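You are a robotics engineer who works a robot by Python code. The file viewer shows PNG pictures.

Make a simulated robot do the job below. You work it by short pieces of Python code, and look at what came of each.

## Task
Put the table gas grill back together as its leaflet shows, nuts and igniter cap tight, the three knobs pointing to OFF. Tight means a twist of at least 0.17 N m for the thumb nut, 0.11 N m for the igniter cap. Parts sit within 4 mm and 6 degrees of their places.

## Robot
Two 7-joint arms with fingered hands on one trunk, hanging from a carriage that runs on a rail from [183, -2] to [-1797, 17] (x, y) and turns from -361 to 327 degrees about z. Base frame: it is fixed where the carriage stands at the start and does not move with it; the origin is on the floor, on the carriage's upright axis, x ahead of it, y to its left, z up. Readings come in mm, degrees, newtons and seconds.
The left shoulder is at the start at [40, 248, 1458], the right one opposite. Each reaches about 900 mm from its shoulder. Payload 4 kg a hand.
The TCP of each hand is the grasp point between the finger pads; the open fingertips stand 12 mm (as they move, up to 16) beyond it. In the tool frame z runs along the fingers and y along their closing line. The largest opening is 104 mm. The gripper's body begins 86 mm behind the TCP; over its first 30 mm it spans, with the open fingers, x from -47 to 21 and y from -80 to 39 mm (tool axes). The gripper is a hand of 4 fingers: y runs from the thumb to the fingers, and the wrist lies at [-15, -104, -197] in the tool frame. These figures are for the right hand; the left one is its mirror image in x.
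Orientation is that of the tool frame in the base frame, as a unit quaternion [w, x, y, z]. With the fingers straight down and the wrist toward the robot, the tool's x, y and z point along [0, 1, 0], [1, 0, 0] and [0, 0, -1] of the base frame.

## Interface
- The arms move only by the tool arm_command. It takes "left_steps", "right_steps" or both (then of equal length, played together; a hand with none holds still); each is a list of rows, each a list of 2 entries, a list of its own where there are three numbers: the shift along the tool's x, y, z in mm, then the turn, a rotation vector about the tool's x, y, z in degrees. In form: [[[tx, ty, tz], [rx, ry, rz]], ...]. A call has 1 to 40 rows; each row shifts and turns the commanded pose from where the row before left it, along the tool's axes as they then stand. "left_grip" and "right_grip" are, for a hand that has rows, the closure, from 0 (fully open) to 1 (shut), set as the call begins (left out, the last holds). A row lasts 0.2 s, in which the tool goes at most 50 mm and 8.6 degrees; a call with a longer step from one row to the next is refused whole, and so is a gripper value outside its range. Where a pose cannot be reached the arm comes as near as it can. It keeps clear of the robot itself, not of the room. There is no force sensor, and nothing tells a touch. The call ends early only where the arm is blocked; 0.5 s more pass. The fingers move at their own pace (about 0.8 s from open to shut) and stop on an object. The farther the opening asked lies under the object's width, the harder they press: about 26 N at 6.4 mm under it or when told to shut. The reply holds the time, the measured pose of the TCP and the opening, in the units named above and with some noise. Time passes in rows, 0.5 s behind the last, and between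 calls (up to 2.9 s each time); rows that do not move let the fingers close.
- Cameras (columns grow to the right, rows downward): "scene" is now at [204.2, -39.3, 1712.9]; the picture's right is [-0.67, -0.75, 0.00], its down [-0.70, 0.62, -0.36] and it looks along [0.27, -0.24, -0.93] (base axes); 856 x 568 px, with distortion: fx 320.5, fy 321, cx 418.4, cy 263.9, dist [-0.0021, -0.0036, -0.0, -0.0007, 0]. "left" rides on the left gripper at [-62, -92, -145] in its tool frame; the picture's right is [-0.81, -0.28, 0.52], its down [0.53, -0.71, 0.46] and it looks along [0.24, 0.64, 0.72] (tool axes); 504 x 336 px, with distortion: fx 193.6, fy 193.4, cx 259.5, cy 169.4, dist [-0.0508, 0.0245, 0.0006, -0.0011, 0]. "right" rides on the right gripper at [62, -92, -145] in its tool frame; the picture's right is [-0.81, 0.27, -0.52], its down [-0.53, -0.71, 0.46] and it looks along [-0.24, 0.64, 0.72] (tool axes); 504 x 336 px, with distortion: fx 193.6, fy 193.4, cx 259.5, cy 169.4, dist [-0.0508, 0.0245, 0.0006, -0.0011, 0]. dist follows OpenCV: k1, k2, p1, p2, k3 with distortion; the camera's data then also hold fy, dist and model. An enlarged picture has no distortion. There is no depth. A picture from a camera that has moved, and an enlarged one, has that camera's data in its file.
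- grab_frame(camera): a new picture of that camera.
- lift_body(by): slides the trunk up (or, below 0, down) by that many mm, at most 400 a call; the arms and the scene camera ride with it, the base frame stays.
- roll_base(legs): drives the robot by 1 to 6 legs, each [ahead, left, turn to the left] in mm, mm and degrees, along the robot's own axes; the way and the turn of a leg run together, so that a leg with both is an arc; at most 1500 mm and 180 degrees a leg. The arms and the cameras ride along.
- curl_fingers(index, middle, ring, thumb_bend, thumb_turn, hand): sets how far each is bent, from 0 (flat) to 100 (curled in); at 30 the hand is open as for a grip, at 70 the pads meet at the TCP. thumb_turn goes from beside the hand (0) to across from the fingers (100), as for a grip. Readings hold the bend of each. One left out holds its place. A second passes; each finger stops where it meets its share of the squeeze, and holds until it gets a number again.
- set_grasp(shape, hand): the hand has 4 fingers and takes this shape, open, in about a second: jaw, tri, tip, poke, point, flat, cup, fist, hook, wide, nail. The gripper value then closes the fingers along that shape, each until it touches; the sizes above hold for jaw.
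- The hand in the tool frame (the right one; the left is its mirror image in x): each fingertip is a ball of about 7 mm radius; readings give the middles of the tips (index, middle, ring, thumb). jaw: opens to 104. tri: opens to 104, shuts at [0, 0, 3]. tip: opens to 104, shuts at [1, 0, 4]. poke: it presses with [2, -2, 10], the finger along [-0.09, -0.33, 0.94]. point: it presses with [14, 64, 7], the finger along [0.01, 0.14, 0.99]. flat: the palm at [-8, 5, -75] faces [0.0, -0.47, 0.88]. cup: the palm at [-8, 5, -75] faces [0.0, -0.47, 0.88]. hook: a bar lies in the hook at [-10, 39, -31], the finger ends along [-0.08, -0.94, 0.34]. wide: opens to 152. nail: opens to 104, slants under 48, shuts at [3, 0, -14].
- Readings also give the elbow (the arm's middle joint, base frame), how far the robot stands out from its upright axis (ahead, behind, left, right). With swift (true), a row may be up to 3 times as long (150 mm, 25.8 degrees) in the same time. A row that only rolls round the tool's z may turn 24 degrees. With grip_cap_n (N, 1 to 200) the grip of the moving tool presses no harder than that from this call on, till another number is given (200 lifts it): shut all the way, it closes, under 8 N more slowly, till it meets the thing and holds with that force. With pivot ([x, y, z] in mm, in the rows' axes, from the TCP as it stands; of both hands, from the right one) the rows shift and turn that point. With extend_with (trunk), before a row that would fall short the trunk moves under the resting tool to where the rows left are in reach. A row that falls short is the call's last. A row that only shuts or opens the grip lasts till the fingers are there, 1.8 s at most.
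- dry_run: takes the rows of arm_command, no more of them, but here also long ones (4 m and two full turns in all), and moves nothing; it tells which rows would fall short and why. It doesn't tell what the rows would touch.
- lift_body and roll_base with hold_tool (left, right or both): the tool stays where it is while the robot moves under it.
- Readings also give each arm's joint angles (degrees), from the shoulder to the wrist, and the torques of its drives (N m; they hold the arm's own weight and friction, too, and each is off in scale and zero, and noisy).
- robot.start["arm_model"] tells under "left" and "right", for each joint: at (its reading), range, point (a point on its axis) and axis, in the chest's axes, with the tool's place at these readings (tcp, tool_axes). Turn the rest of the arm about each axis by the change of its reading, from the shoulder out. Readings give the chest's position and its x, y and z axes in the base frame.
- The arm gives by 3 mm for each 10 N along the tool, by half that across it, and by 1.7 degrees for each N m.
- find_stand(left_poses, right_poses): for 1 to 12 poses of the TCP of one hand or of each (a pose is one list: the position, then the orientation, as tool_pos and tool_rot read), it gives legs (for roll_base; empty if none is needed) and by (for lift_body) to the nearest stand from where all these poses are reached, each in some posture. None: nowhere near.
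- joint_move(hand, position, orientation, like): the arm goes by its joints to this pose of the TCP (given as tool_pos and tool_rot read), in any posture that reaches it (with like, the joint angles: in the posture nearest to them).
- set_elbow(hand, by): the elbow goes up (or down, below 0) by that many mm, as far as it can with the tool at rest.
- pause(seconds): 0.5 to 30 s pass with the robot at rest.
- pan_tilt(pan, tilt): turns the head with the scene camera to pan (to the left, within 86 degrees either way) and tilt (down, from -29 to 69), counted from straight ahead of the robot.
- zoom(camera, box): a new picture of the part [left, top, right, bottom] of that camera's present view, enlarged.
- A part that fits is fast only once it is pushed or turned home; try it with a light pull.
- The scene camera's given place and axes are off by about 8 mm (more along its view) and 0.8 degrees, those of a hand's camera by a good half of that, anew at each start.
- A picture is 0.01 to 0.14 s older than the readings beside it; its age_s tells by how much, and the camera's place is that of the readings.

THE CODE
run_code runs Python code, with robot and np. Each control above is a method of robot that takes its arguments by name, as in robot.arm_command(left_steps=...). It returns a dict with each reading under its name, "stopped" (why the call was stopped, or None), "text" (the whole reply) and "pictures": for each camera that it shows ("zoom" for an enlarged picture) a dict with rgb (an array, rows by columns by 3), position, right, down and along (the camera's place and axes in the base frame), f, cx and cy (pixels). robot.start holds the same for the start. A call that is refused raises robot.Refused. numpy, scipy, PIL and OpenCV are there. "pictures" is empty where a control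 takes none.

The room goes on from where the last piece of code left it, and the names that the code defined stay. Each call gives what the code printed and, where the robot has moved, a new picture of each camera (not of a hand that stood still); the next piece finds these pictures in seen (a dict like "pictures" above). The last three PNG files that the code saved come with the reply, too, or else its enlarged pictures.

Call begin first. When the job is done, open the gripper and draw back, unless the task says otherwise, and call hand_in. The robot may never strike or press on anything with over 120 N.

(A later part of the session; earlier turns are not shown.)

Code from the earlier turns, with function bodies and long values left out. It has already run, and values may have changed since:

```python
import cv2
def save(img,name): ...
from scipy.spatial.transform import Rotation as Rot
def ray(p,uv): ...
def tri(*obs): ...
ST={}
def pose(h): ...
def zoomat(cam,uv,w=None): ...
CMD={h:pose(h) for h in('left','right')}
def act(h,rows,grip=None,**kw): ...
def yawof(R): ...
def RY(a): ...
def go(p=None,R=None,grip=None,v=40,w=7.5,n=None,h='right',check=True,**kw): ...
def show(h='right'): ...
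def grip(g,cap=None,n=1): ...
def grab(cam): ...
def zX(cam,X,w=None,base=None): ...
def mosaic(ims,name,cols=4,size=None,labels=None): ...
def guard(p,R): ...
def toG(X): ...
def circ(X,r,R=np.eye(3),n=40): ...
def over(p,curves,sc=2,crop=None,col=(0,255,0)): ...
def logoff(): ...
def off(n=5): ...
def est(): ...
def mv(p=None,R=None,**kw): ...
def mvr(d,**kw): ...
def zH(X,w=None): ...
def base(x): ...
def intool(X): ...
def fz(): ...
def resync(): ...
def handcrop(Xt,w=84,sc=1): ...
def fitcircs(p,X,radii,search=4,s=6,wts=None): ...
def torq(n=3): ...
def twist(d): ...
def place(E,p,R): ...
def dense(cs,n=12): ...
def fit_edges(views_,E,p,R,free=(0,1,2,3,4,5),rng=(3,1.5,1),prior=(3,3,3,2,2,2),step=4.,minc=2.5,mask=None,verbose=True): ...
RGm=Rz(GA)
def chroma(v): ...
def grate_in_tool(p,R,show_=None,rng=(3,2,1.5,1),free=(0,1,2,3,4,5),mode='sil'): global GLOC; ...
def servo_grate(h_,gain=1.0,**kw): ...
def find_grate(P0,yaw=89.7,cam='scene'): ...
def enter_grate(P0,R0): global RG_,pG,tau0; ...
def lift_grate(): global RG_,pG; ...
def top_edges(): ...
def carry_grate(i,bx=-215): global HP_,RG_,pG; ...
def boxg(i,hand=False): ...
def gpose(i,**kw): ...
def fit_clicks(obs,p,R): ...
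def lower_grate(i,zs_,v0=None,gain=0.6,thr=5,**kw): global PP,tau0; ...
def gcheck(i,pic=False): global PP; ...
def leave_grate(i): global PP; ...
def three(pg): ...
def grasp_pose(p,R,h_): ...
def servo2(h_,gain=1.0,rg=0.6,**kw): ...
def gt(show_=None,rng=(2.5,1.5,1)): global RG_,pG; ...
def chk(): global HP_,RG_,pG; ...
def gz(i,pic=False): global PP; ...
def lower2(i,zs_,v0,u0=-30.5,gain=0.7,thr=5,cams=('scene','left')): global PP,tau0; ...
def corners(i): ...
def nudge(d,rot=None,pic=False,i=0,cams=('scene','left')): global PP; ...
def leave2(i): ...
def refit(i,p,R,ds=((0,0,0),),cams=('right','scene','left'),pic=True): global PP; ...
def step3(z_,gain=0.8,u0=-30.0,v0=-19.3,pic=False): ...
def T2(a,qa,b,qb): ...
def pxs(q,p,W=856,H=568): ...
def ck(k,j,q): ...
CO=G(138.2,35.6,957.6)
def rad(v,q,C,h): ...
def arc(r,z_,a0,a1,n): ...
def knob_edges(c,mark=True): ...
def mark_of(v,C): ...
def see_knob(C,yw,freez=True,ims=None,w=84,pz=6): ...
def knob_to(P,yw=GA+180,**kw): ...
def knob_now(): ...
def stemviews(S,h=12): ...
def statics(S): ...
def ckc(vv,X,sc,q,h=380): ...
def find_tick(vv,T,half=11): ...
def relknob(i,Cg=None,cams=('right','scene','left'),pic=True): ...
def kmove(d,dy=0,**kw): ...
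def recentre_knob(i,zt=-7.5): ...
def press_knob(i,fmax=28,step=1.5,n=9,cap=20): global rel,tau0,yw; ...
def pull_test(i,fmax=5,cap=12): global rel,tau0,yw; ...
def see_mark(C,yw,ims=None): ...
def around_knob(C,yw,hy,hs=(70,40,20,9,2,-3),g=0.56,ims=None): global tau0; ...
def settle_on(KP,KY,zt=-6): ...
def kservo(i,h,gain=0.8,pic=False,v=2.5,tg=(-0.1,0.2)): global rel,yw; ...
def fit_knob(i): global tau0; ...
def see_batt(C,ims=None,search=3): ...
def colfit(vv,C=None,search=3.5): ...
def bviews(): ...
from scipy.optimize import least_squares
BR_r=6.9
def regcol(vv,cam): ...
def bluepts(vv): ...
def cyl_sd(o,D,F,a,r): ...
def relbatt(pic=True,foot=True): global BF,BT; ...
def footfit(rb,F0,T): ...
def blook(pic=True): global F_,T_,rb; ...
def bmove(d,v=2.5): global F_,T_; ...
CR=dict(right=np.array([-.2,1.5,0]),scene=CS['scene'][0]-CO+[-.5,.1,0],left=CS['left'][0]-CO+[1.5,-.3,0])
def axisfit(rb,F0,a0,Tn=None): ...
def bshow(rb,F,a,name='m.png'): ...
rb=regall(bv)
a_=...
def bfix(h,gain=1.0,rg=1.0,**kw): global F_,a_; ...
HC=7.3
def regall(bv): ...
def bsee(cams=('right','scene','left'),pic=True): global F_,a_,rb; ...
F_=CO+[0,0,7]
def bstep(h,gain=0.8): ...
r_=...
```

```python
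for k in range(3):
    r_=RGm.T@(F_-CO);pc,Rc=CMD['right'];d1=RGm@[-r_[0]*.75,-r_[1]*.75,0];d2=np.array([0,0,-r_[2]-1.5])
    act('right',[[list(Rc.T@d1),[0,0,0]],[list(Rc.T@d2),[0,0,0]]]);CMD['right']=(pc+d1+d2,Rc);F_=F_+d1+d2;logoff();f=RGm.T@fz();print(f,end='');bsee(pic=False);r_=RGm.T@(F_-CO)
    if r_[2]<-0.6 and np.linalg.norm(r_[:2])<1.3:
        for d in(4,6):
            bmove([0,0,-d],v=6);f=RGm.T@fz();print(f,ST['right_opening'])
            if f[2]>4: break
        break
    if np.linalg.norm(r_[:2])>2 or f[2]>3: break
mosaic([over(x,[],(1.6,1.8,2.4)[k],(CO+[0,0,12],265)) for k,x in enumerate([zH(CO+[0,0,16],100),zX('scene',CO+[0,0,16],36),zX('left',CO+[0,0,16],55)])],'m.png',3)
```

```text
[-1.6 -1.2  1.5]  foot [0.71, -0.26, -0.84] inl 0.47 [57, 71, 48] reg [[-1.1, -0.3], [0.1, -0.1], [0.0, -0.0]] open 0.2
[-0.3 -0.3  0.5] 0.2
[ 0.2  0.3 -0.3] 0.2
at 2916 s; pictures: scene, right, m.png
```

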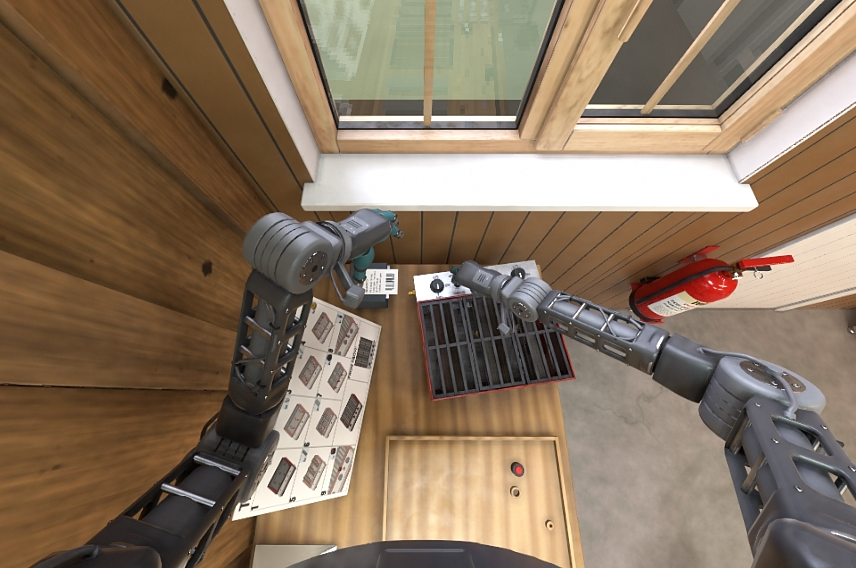

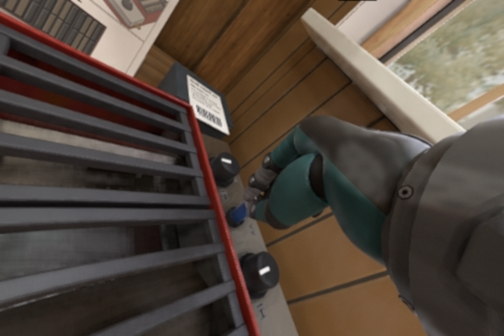

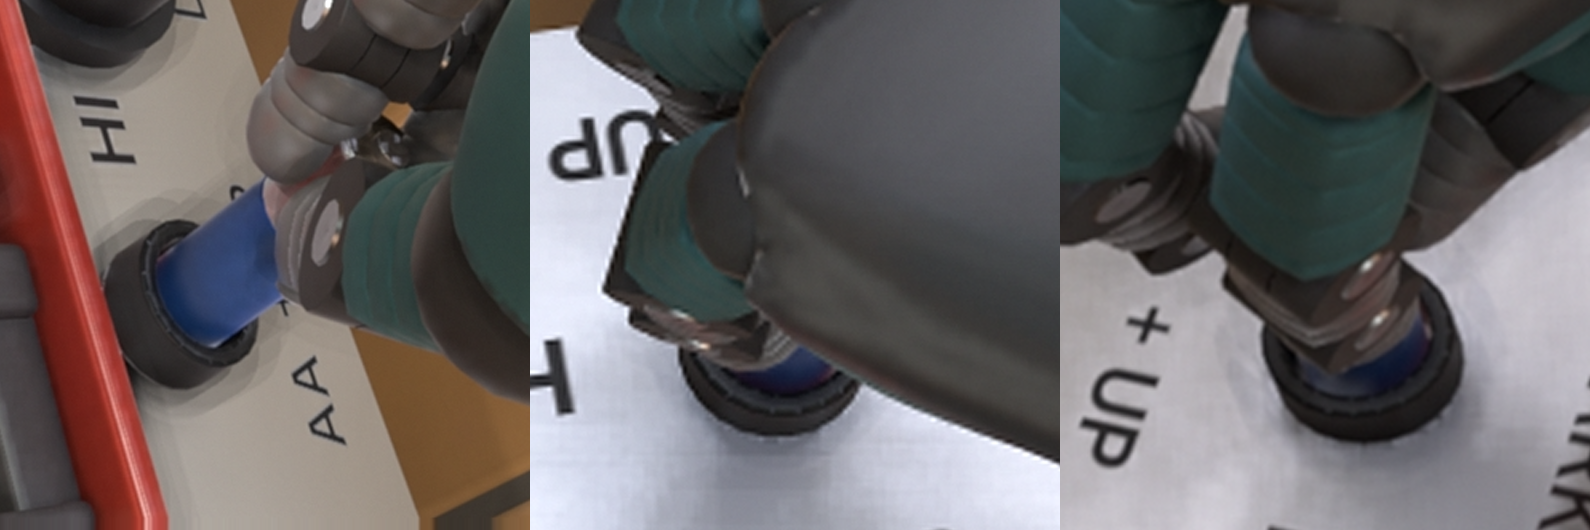

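```python
import inspect
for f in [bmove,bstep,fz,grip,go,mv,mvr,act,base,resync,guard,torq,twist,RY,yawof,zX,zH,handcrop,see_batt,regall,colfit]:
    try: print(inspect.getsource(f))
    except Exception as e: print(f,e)
print(pose(), CMD)
```

```text
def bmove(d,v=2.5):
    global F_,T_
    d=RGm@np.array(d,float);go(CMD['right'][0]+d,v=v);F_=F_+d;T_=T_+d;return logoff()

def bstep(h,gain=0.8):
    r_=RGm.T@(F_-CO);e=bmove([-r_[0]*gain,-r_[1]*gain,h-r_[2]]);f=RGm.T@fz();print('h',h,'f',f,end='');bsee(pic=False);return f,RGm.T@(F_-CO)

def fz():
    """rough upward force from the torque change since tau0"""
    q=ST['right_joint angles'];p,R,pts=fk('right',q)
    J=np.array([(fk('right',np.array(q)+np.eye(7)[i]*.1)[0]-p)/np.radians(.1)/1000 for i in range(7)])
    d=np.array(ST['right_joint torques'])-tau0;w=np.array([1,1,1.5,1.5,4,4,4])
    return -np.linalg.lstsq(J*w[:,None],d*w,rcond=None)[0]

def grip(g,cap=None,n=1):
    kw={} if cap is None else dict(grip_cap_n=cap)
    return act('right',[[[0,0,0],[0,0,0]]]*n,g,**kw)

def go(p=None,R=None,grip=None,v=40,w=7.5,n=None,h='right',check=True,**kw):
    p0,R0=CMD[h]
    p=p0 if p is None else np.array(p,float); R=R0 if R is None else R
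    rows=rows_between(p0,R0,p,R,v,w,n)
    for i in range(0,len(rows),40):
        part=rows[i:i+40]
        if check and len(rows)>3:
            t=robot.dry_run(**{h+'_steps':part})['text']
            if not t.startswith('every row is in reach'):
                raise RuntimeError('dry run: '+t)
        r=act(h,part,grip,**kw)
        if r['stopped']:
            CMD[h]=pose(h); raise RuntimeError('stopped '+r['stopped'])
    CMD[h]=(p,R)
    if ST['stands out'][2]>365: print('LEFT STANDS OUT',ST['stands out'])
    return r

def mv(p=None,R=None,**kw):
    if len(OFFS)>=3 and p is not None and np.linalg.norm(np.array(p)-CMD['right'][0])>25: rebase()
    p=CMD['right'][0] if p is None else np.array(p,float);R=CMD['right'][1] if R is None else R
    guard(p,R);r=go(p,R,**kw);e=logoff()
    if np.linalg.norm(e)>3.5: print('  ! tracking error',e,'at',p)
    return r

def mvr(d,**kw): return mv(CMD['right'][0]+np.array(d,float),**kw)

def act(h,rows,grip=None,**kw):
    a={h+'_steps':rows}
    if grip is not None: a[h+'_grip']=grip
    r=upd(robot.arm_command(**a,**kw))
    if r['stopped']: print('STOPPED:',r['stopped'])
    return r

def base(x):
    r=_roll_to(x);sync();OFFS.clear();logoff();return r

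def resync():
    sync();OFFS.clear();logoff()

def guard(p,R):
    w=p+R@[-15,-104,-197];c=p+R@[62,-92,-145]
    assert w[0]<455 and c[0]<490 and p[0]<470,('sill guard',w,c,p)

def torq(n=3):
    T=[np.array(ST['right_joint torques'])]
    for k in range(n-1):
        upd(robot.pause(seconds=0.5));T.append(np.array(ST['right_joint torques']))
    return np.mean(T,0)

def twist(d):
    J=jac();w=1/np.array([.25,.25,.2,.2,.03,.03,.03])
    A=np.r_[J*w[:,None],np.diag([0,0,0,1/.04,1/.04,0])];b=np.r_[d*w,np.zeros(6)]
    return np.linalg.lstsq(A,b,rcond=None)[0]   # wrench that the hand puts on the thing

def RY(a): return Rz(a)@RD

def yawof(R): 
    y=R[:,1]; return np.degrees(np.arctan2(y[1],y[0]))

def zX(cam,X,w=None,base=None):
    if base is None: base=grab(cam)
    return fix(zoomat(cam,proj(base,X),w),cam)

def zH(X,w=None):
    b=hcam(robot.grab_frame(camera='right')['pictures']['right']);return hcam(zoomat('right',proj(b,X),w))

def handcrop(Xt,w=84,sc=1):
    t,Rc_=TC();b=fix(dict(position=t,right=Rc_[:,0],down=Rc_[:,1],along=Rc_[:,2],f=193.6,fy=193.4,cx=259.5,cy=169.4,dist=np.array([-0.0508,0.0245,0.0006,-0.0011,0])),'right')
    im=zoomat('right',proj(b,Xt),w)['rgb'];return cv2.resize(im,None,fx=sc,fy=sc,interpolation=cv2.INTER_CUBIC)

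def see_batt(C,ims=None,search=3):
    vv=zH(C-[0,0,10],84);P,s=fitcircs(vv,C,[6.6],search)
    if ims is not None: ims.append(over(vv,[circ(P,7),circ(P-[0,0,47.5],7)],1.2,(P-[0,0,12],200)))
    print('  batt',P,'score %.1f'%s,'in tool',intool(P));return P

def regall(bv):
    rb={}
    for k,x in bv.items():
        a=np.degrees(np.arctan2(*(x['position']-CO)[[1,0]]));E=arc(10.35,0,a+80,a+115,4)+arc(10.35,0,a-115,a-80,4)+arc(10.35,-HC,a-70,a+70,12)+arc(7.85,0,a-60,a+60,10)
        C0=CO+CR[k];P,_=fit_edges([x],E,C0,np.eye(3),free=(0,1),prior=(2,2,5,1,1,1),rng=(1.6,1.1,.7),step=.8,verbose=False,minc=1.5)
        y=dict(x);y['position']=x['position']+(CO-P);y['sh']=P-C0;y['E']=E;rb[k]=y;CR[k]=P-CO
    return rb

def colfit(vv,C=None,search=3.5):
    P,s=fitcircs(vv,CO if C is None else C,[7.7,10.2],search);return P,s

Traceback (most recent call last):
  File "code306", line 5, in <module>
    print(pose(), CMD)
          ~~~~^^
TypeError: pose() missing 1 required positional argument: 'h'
at 2916 s; pictures: none, as the robot has not moved
```

```python
print(pose('right'),CMD['right'])
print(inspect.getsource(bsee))
for k in range(4):
    bmove([0,0,-2.5]);print(k,RGm.T@fz(),toG(pose('right')[0]),ST['right_opening'] if 'right_opening' in ST else [ (k,v) for k,v in ST.items() if 'open' in k])
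    if fz()[2]>6: break
v1=zH(CO+[0,0,10],84);v2=zX('scene',CO+[0,0,10],60)
save(mosaic([v1['rgb'],v2['rgb']]),'a.png') if False else None
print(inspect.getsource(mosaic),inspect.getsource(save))
```

```text
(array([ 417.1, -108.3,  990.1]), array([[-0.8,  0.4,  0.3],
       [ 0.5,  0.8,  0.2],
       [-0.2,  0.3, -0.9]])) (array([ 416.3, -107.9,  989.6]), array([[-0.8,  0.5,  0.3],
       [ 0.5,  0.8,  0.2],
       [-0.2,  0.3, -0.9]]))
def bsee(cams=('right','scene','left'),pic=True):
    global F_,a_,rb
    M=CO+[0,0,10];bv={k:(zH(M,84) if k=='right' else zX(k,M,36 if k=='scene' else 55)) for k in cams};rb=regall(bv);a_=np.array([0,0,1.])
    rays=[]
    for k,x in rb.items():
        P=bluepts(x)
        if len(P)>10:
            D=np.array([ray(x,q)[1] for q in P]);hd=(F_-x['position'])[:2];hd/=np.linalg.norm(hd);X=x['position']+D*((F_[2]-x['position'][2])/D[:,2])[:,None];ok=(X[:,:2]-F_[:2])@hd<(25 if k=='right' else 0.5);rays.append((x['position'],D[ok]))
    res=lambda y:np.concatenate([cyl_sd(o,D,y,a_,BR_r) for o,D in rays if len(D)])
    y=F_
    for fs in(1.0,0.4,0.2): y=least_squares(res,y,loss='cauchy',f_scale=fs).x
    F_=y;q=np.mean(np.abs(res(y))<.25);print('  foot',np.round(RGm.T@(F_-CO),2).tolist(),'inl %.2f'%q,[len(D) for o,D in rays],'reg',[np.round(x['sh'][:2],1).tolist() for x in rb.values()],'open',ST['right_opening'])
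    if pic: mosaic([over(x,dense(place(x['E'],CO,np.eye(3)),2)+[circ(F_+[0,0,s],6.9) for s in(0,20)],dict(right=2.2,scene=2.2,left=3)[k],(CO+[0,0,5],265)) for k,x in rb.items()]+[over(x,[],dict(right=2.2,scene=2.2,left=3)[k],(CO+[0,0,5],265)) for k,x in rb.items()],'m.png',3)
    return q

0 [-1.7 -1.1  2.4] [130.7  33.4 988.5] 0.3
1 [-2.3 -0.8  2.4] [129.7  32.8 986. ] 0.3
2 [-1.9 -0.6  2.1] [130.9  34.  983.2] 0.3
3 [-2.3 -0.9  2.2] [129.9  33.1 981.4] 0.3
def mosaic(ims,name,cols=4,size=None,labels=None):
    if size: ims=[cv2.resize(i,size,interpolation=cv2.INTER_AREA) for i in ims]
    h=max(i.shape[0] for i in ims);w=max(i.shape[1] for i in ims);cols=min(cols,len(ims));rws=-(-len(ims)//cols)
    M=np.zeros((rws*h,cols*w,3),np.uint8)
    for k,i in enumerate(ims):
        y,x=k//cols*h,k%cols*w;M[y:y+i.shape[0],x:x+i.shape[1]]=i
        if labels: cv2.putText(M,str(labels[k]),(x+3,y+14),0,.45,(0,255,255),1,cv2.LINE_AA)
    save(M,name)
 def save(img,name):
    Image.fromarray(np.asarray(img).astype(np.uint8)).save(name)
at 2918 s; pictures: scene, right, 10095_zoom.png, 10097_zoom.png
```

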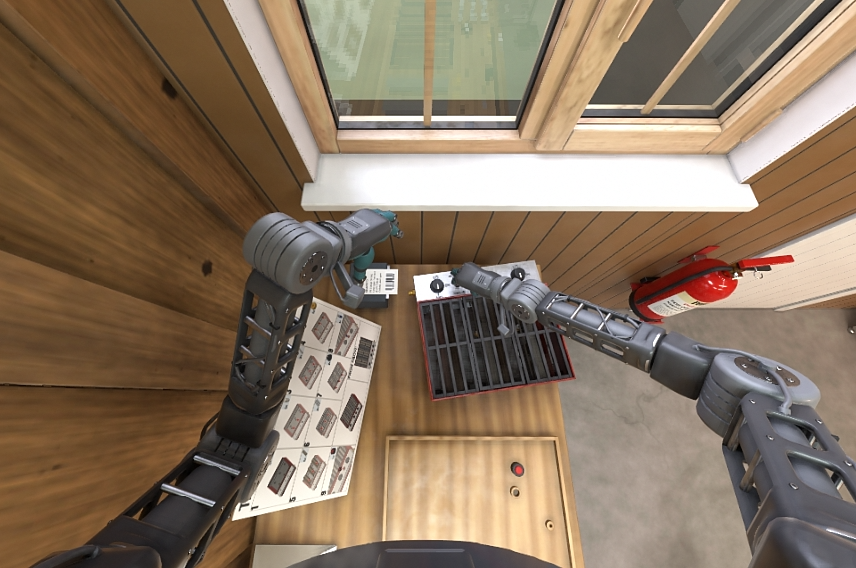

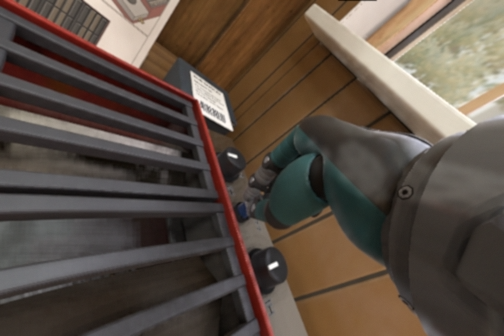

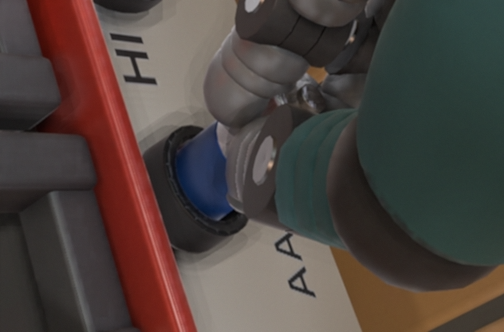

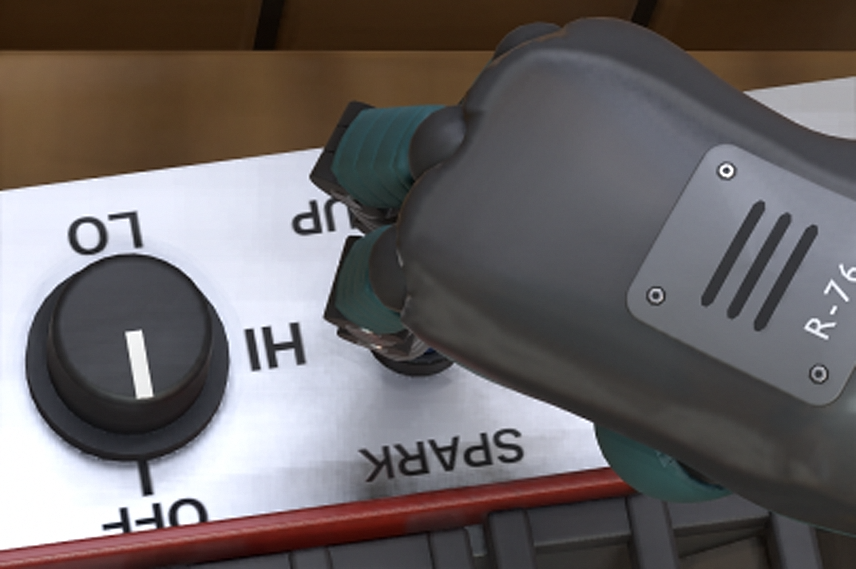

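```python
for k in range(2):
    bmove([0,0,-2]);print(k,RGm.T@fz(),toG(pose('right')[0]),ST['right_opening'])
a1=zH(CO+[0,0,10],84)['rgb'];a2=zX('left',CO+[0,0,10],55)['rgb']
grip(0.82,n=3);print(ST['right_opening'],RGm.T@fz())
a3=zH(CO+[0,0,10],84)['rgb'];a4=zX('left',CO+[0,0,10],55)['rgb']
mosaic([a1,a2,a3,a4],'m.png',2)
```

```text
0 [-1.1 -0.8  2.2] [131.9  32.9 978.2] 0.3
1 [-4.  -1.8  4.7] [130.7  33.6 976.9] 0.2
20.0 [-2.7 -1.3  3.8]
at 2921 s; pictures: scene, right, m.png
```

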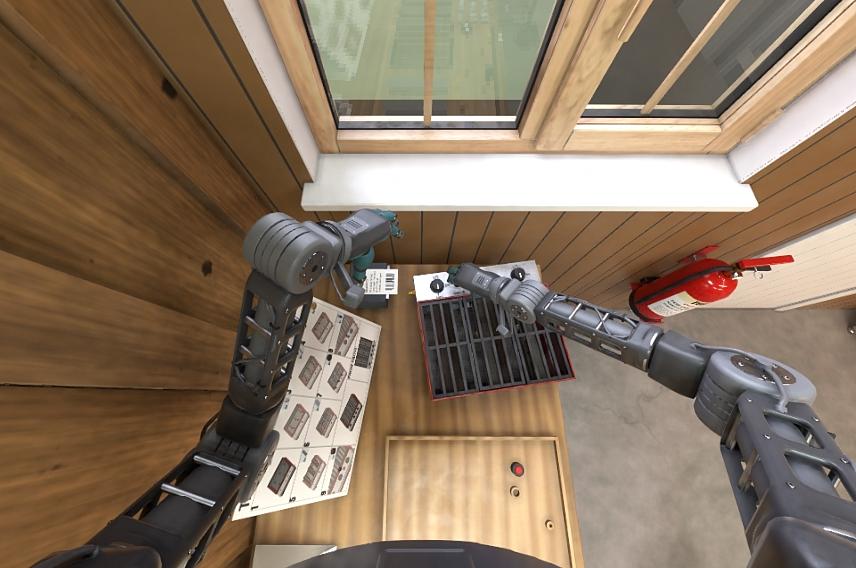

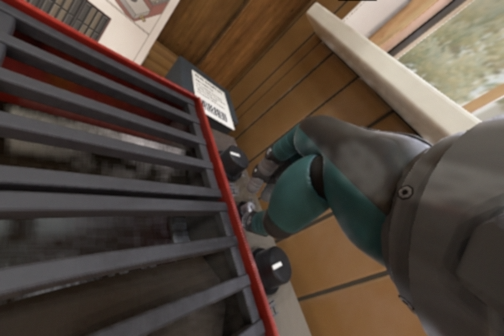

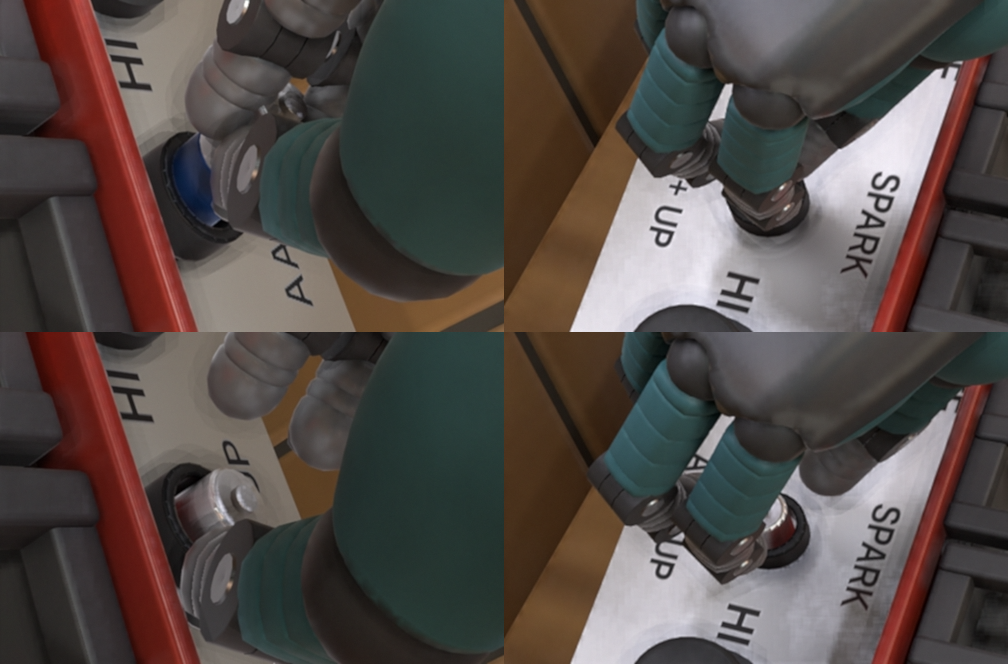

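```python
mvr([0,0,12],v=4);mvr([0,0,40],v=10)
mv(CO+[0,0,80],RY(60),v=10,w=4)
va=zH(CO+[0,0,5],60);vl=zX('left',CO+[0,0,5],45);vs=zX('scene',CO+[0,0,5],40)
mosaic([va['rgb'],vl['rgb'],cv2.resize(vs['rgb'],(504,334))],'m.png',3)
print(pose('right'),RGm.T@fz())
```

```text
(array([ 422.4, -106.5, 1036. ]), array([[-0.9,  0.5,  0. ],
       [ 0.5,  0.9, -0. ],
       [-0. ,  0. , -1. ]])) [ 1.2  1.  -2.8]
at 2925 s; pictures: scene, right, m.png
```

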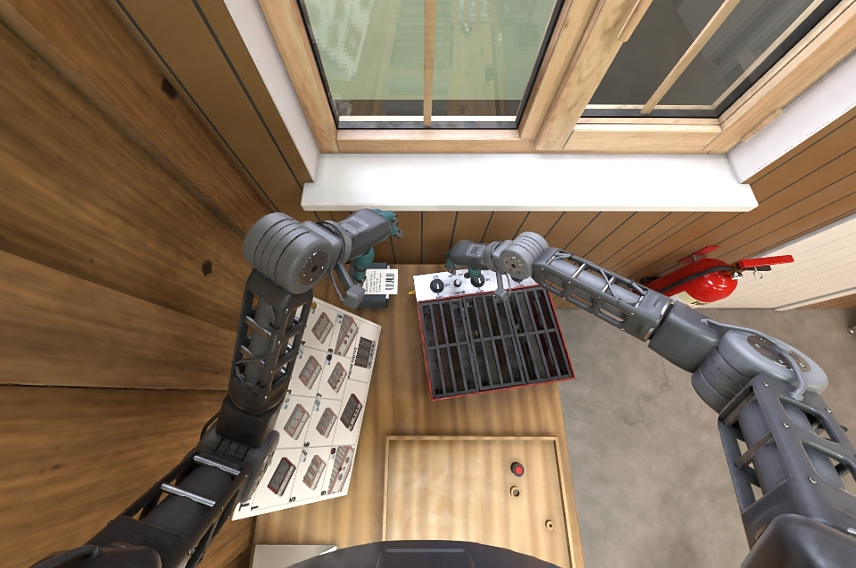

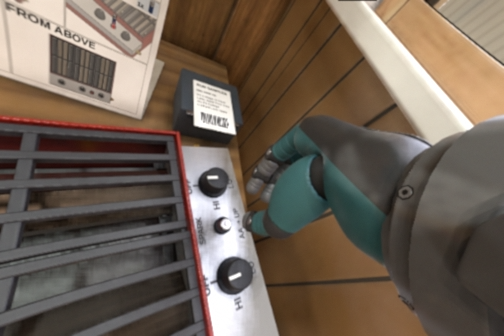

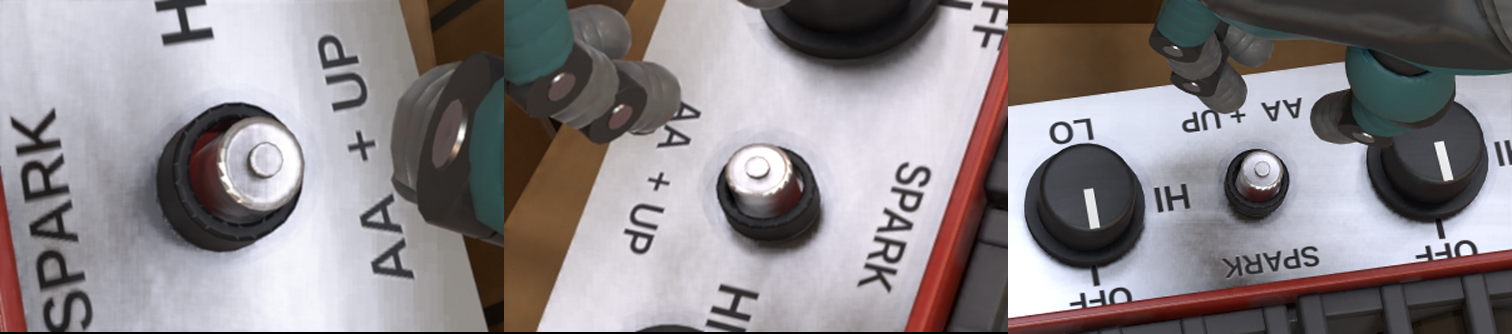

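```python
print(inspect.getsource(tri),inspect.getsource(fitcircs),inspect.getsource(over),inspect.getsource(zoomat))
rb=regall({'right':zH(CO+[0,0,5],84),'left':zX('left',CO+[0,0,5],55),'scene':zX('scene',CO+[0,0,5],36)})
print({k:x['sh'] for k,x in rb.items()})
for h in (6,8,9,10,11,12,14):
    out=[]
    for k,x in rb.items():
        P,s=fitcircs(x,CO+[0,0,h],[6.6],2.5);out.append((k,np.round(RGm.T@(P-CO),1).tolist(),round(s,1)))
    print(h,out)
mosaic([over(x,[circ(CO,10.35),circ(CO+[0,0,10],6.9)],dict(right=2.2,scene=2.2,left=3)[k],(CO+[0,0,5],265)) for k,x in rb.items()],'m.png',3)
z=robot.zoom(camera='scene',box=[290,410,380,500])['pictures']['zoom']['rgb'];save(z,'l1.png')
```

```text
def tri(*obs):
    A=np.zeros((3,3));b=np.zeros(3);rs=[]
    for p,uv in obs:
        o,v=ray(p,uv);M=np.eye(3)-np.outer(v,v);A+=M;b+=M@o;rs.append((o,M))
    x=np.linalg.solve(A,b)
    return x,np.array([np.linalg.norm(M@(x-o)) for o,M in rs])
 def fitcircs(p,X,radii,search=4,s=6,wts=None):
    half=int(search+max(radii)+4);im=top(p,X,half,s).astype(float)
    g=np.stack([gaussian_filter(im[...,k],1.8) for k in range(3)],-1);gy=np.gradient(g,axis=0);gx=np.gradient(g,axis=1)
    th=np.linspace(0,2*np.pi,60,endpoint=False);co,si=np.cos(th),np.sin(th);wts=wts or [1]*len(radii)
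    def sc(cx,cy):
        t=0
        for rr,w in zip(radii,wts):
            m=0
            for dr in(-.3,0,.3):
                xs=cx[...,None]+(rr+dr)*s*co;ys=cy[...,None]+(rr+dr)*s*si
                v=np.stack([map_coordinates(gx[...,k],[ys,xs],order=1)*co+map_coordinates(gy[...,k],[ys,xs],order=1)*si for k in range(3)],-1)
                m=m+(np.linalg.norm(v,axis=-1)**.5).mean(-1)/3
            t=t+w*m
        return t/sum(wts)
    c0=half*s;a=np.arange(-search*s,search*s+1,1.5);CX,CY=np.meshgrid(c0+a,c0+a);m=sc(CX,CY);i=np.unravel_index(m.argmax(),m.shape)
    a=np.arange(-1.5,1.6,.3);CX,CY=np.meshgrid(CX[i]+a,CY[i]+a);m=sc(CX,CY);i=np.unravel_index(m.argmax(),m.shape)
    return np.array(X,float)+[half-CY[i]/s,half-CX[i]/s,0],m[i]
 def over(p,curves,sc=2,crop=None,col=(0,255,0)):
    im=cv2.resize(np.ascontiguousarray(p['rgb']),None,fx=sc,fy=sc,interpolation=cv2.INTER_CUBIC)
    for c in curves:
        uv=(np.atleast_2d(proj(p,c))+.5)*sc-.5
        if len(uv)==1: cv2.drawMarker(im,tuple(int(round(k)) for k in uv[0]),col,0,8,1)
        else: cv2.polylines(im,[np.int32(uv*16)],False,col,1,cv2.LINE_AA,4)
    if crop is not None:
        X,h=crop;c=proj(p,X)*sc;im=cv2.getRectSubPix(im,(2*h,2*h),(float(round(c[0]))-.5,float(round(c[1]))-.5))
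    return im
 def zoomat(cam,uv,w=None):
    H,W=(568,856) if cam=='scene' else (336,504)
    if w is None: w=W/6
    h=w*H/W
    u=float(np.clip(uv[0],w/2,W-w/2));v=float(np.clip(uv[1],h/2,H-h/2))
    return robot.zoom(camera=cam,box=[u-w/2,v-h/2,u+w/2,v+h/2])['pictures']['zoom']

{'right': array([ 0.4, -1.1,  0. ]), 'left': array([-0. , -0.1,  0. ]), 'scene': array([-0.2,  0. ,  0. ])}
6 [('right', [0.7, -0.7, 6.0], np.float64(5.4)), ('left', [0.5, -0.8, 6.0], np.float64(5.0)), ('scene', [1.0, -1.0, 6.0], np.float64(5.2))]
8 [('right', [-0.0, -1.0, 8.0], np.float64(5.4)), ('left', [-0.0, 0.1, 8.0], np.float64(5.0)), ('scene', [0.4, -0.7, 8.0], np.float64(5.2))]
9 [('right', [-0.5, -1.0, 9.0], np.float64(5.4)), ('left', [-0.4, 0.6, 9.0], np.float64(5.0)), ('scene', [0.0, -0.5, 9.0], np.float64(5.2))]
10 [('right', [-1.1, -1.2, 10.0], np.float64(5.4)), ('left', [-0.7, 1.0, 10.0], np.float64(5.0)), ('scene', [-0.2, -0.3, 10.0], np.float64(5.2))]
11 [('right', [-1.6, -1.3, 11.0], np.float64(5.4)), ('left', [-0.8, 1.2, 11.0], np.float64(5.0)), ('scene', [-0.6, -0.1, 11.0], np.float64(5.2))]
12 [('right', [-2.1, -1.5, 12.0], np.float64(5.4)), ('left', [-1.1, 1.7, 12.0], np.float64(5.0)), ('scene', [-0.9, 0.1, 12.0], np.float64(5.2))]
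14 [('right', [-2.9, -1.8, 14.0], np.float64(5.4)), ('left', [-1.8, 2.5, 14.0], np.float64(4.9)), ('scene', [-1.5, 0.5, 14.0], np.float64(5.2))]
at 2925 s; pictures: m.png, l1.png
```

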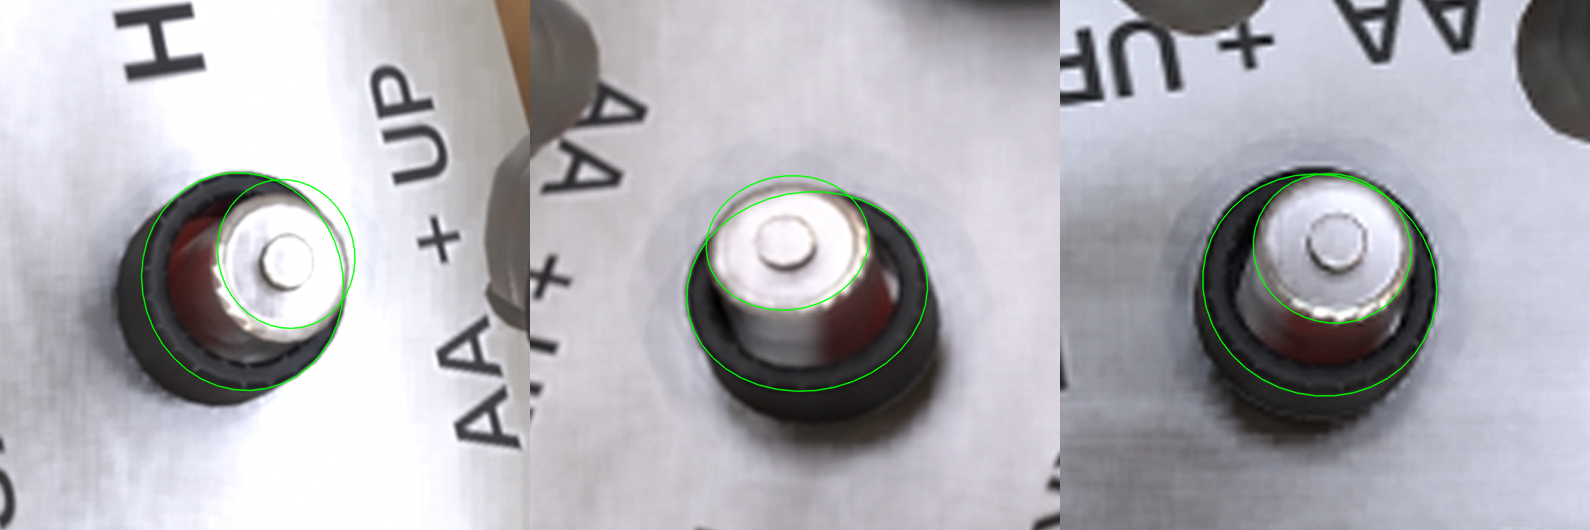

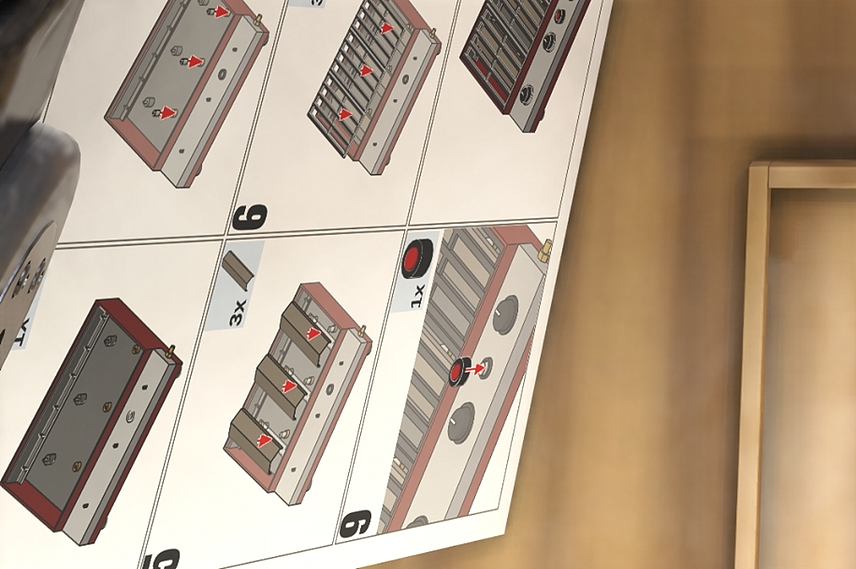

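```python
ims=[]
for k in range(6):
    ims.append(robot.zoom(camera='scene',box=[331,441,351,456])['pictures']['zoom']['rgb'].astype(float))
print(ims[0].shape)
z=np.mean(ims,0)
save(np.rot90(z,-1),'l1.png')
b=grab('left');save(b['rgb'],'l2.png')
```

```text
(569, 856, 3)
at 2925 s; pictures: l1.png, l2.png
```

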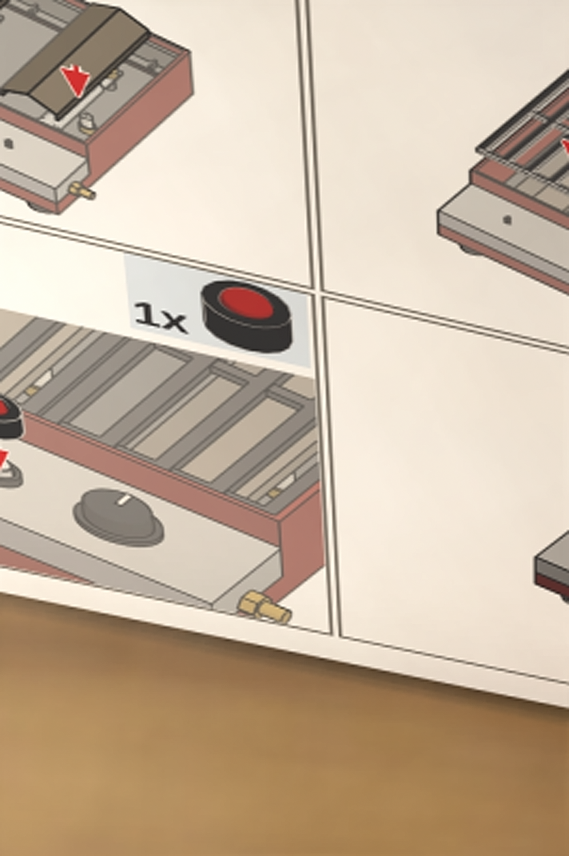

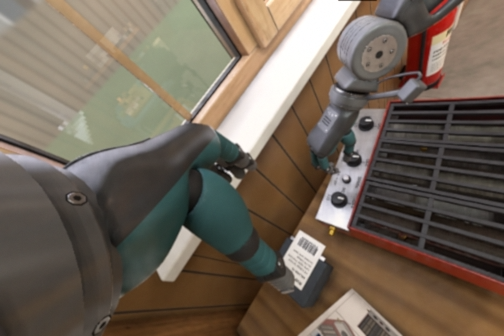

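```python
z=robot.zoom(camera='scene',box=[320,452,364,482])['pictures']['zoom']['rgb']
z=np.rot90(z,-1);save(z,'l1.png')
H,W=z.shape[:2]
save(cv2.resize(np.ascontiguousarray(z[H//2-180:H//2+180,W//2-180:W//2+180]),None,fx=3,fy=3,interpolation=cv2.INTER_CUBIC),'l2.png')
```

```text
at 2925 s; pictures: l1.png, l2.png
```

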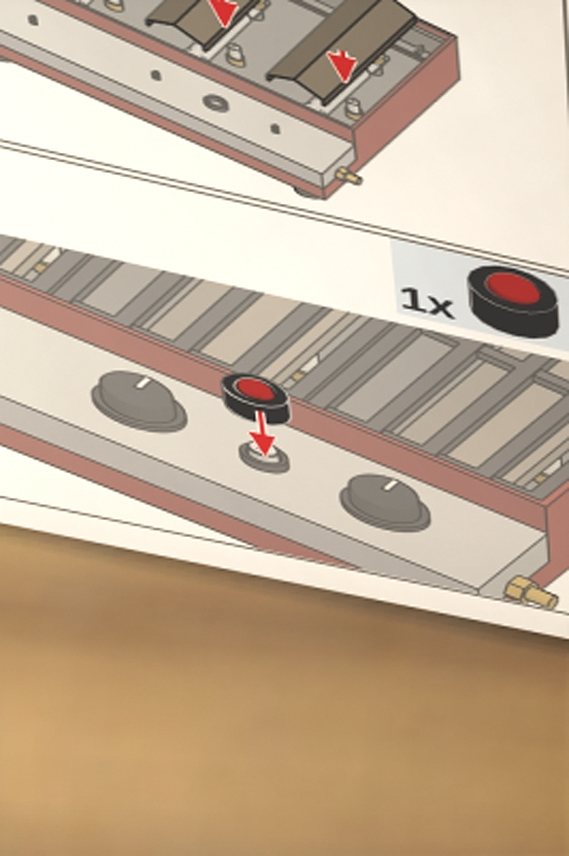

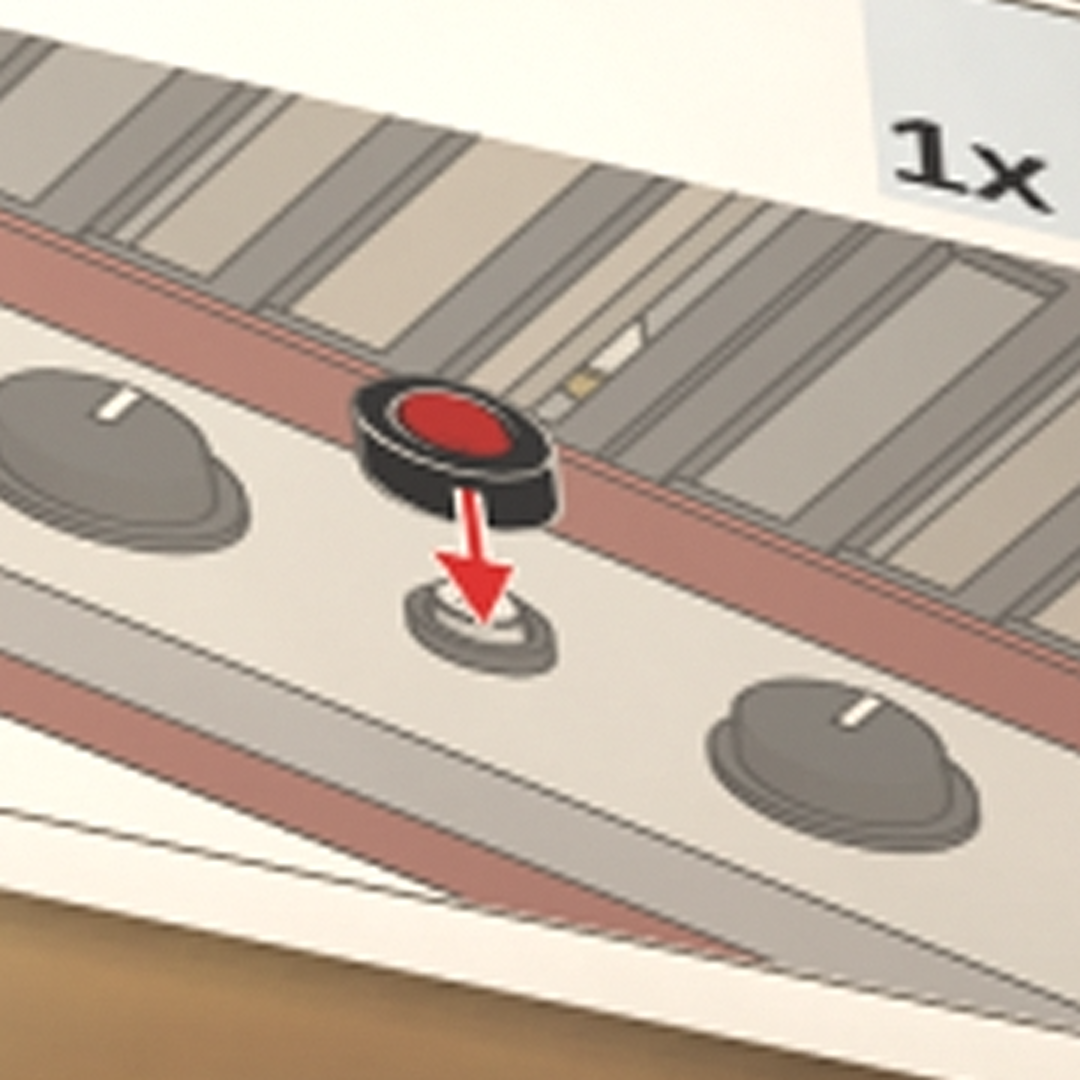

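```python
print([k for k in ST.keys()])
grip(1.0,cap=7,n=4)
print({k:v for k,v in ST.items() if 'tip' in k and 'right' in k})
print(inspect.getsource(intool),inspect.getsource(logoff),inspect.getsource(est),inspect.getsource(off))
```

```text
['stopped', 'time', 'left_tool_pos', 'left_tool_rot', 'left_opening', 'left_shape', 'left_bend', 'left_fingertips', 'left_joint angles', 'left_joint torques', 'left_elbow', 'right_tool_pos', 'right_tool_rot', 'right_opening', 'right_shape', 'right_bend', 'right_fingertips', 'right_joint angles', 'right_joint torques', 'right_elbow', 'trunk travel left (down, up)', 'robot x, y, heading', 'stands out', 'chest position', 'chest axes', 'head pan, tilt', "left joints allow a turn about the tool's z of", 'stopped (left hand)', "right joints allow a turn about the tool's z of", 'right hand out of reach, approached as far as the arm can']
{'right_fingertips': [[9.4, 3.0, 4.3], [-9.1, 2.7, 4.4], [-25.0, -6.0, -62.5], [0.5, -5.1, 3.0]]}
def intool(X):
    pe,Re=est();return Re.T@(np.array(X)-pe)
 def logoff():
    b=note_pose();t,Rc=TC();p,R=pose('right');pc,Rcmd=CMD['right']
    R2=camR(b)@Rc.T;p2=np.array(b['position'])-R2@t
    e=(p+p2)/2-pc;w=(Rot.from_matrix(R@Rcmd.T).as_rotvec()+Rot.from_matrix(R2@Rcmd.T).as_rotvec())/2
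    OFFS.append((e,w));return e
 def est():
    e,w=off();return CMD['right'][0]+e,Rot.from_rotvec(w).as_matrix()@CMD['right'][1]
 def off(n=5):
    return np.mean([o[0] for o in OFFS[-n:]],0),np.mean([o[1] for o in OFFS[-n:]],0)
at 2927 s; pictures: scene, right
```

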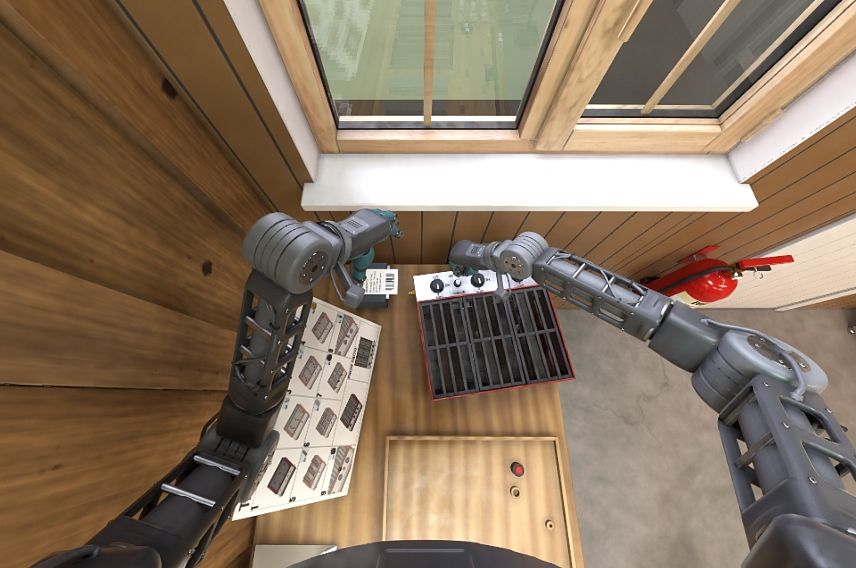

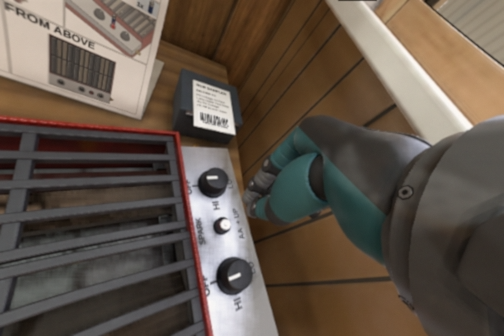

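```python
R=RY(60);BT=CO+RGm@np.array([0.6,-0.7,0])
p=BT-R@np.array([0.5,-4.5,0]);p[2]=984
mv(p+[0,0,8],R,v=10);mv(p,R,v=3);tau0=torq(3)
ims=[]
for k in range(10):
    mvr([0,0,-1.5],v=2);f=fz();print(k,round(CMD['right'][0][2],1),round(est()[0][2],1),round(pose('right')[0][2],1),RGm.T@f,ST['right_fingertips'][3])
    if f[2]>6: break
ims=[zH(CO+[0,0,5],60)['rgb'],zX('left',CO+[0,0,5],45)['rgb']]
mvr([0,0,10],v=4);mv(CO+[0,0,80],RY(60),v=12);grip(0.82,n=2)
rb=regall({'right':zH(CO+[0,0,5],84),'left':zX('left',CO+[0,0,5],55),'scene':zX('scene',CO+[0,0,5],36)})
for h in (2,4,5,6,7,8):
    out=[]
    for k,x in rb.items():
        P,s=fitcircs(x,CO+[0,0,h],[6.6],3);out.append((k,np.round(RGm.T@(P-CO),1).tolist(),round(s,1)))
    print(h,out)
mosaic(ims+[rb['right']['rgb'],rb['left']['rgb']],'m.png',2)
```

```text
0 982.5 982.3 983.0 [-0.6 -0.7  0.6] [0.7, -4.3, 3.6]
1 981.0 981.2 981.4 [-0.3 -0.9  0.6] [0.7, -4.3, 3.6]
2 979.5 979.9 979.1 [-0.2 -0.6  0.5] [0.7, -4.3, 3.6]
3 978.0 978.3 978.6 [-1.1 -0.8  2.8] [0.7, -4.3, 3.6]
4 976.5 977.2 978.5 [-1.5 -0.5  5.9] [0.7, -4.3, 3.6]
5 975.0 976.3 978.2 [-2.6 -0.9  9.8] [0.7, -4.3, 3.6]
2 [('right', [2.8, -3.2, 2.0], np.float64(3.1)), ('left', [2.0, -2.4, 2.0], np.float64(4.9)), ('scene', [2.5, -1.7, 2.0], np.float64(5.4))]
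4 [('right', [3.4, 0.7, 4.0], np.float64(4.5)), ('left', [1.4, -1.5, 4.0], np.float64(4.9)), ('scene', [1.9, -1.4, 4.0], np.float64(5.4))]
5 [('right', [3.3, 0.3, 5.0], np.float64(5.2)), ('left', [1.1, -1.1, 5.0], np.float64(4.9)), ('scene', [1.6, -1.2, 5.0], np.float64(5.4))]
6 [('right', [2.9, 0.2, 6.0], np.float64(5.2)), ('left', [0.8, -0.7, 6.0], np.float64(4.9)), ('scene', [1.2, -1.0, 6.0], np.float64(5.4))]
7 [('right', [2.4, -0.0, 7.0], np.float64(5.2)), ('left', [0.5, -0.2, 7.0], np.float64(4.9)), ('scene', [0.9, -0.8, 7.0], np.float64(5.4))]
8 [('right', [1.9, -0.2, 8.0], np.float64(5.1)), ('left', [0.2, 0.2, 8.0], np.float64(4.9)), ('scene', [0.6, -0.6, 8.0], np.float64(5.4))]
at 2949 s; pictures: scene, right, m.png
```

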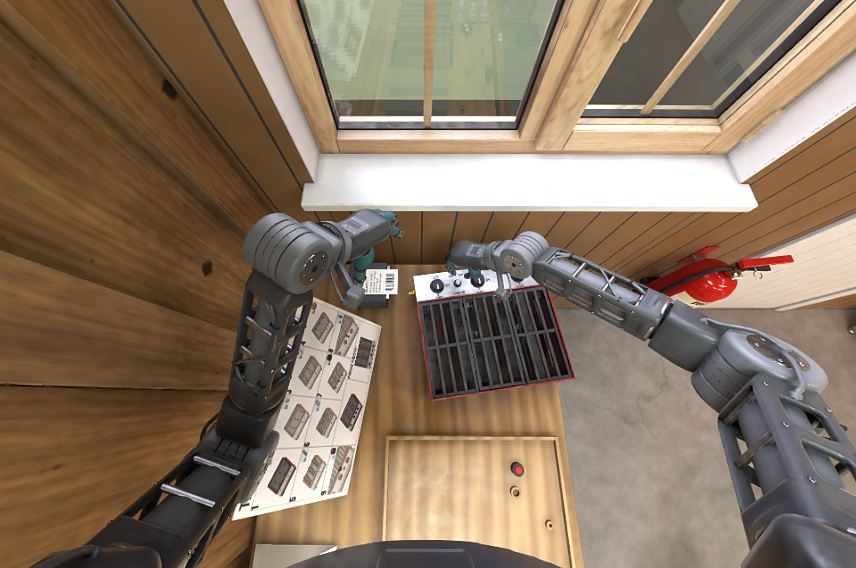

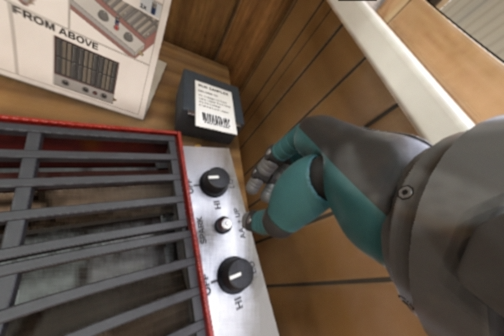

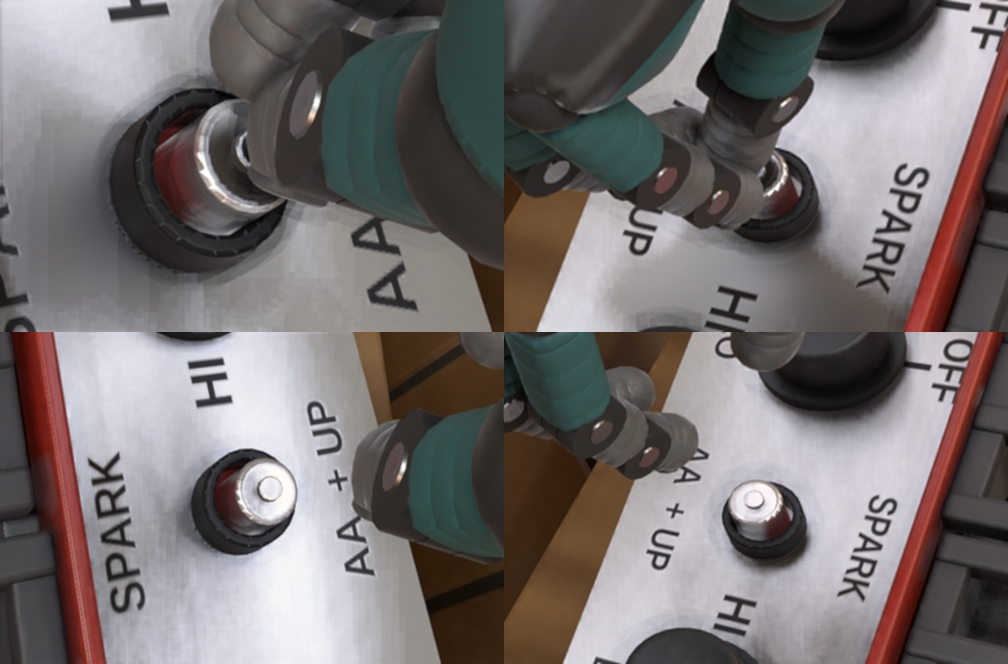

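```python
mv(CO+[-10,0,110],RY(60),v=15)
base(-540)
print(pose('right'),ST['robot x, y, heading'],ST['right_elbow'],ST['right_joint angles'])
```

```text
base [-533.5    5.1 1560.1] hd -0.11 [556.0, 94.0, 349.0, 518.0]
(array([ -34.2, -100.8, 1067.9]), array([[-0.9,  0.5, -0. ],
       [ 0.5,  0.9,  0. ],
       [ 0. , -0. , -1. ]])) [-535.6, 3.6, -0.2] [-304.7, -437.7, 1381.3] [45.9, 41.9, -77.8, 91.1, 66.8, -36.8, -15.8]
at 2953 s; pictures: scene, right, left
```

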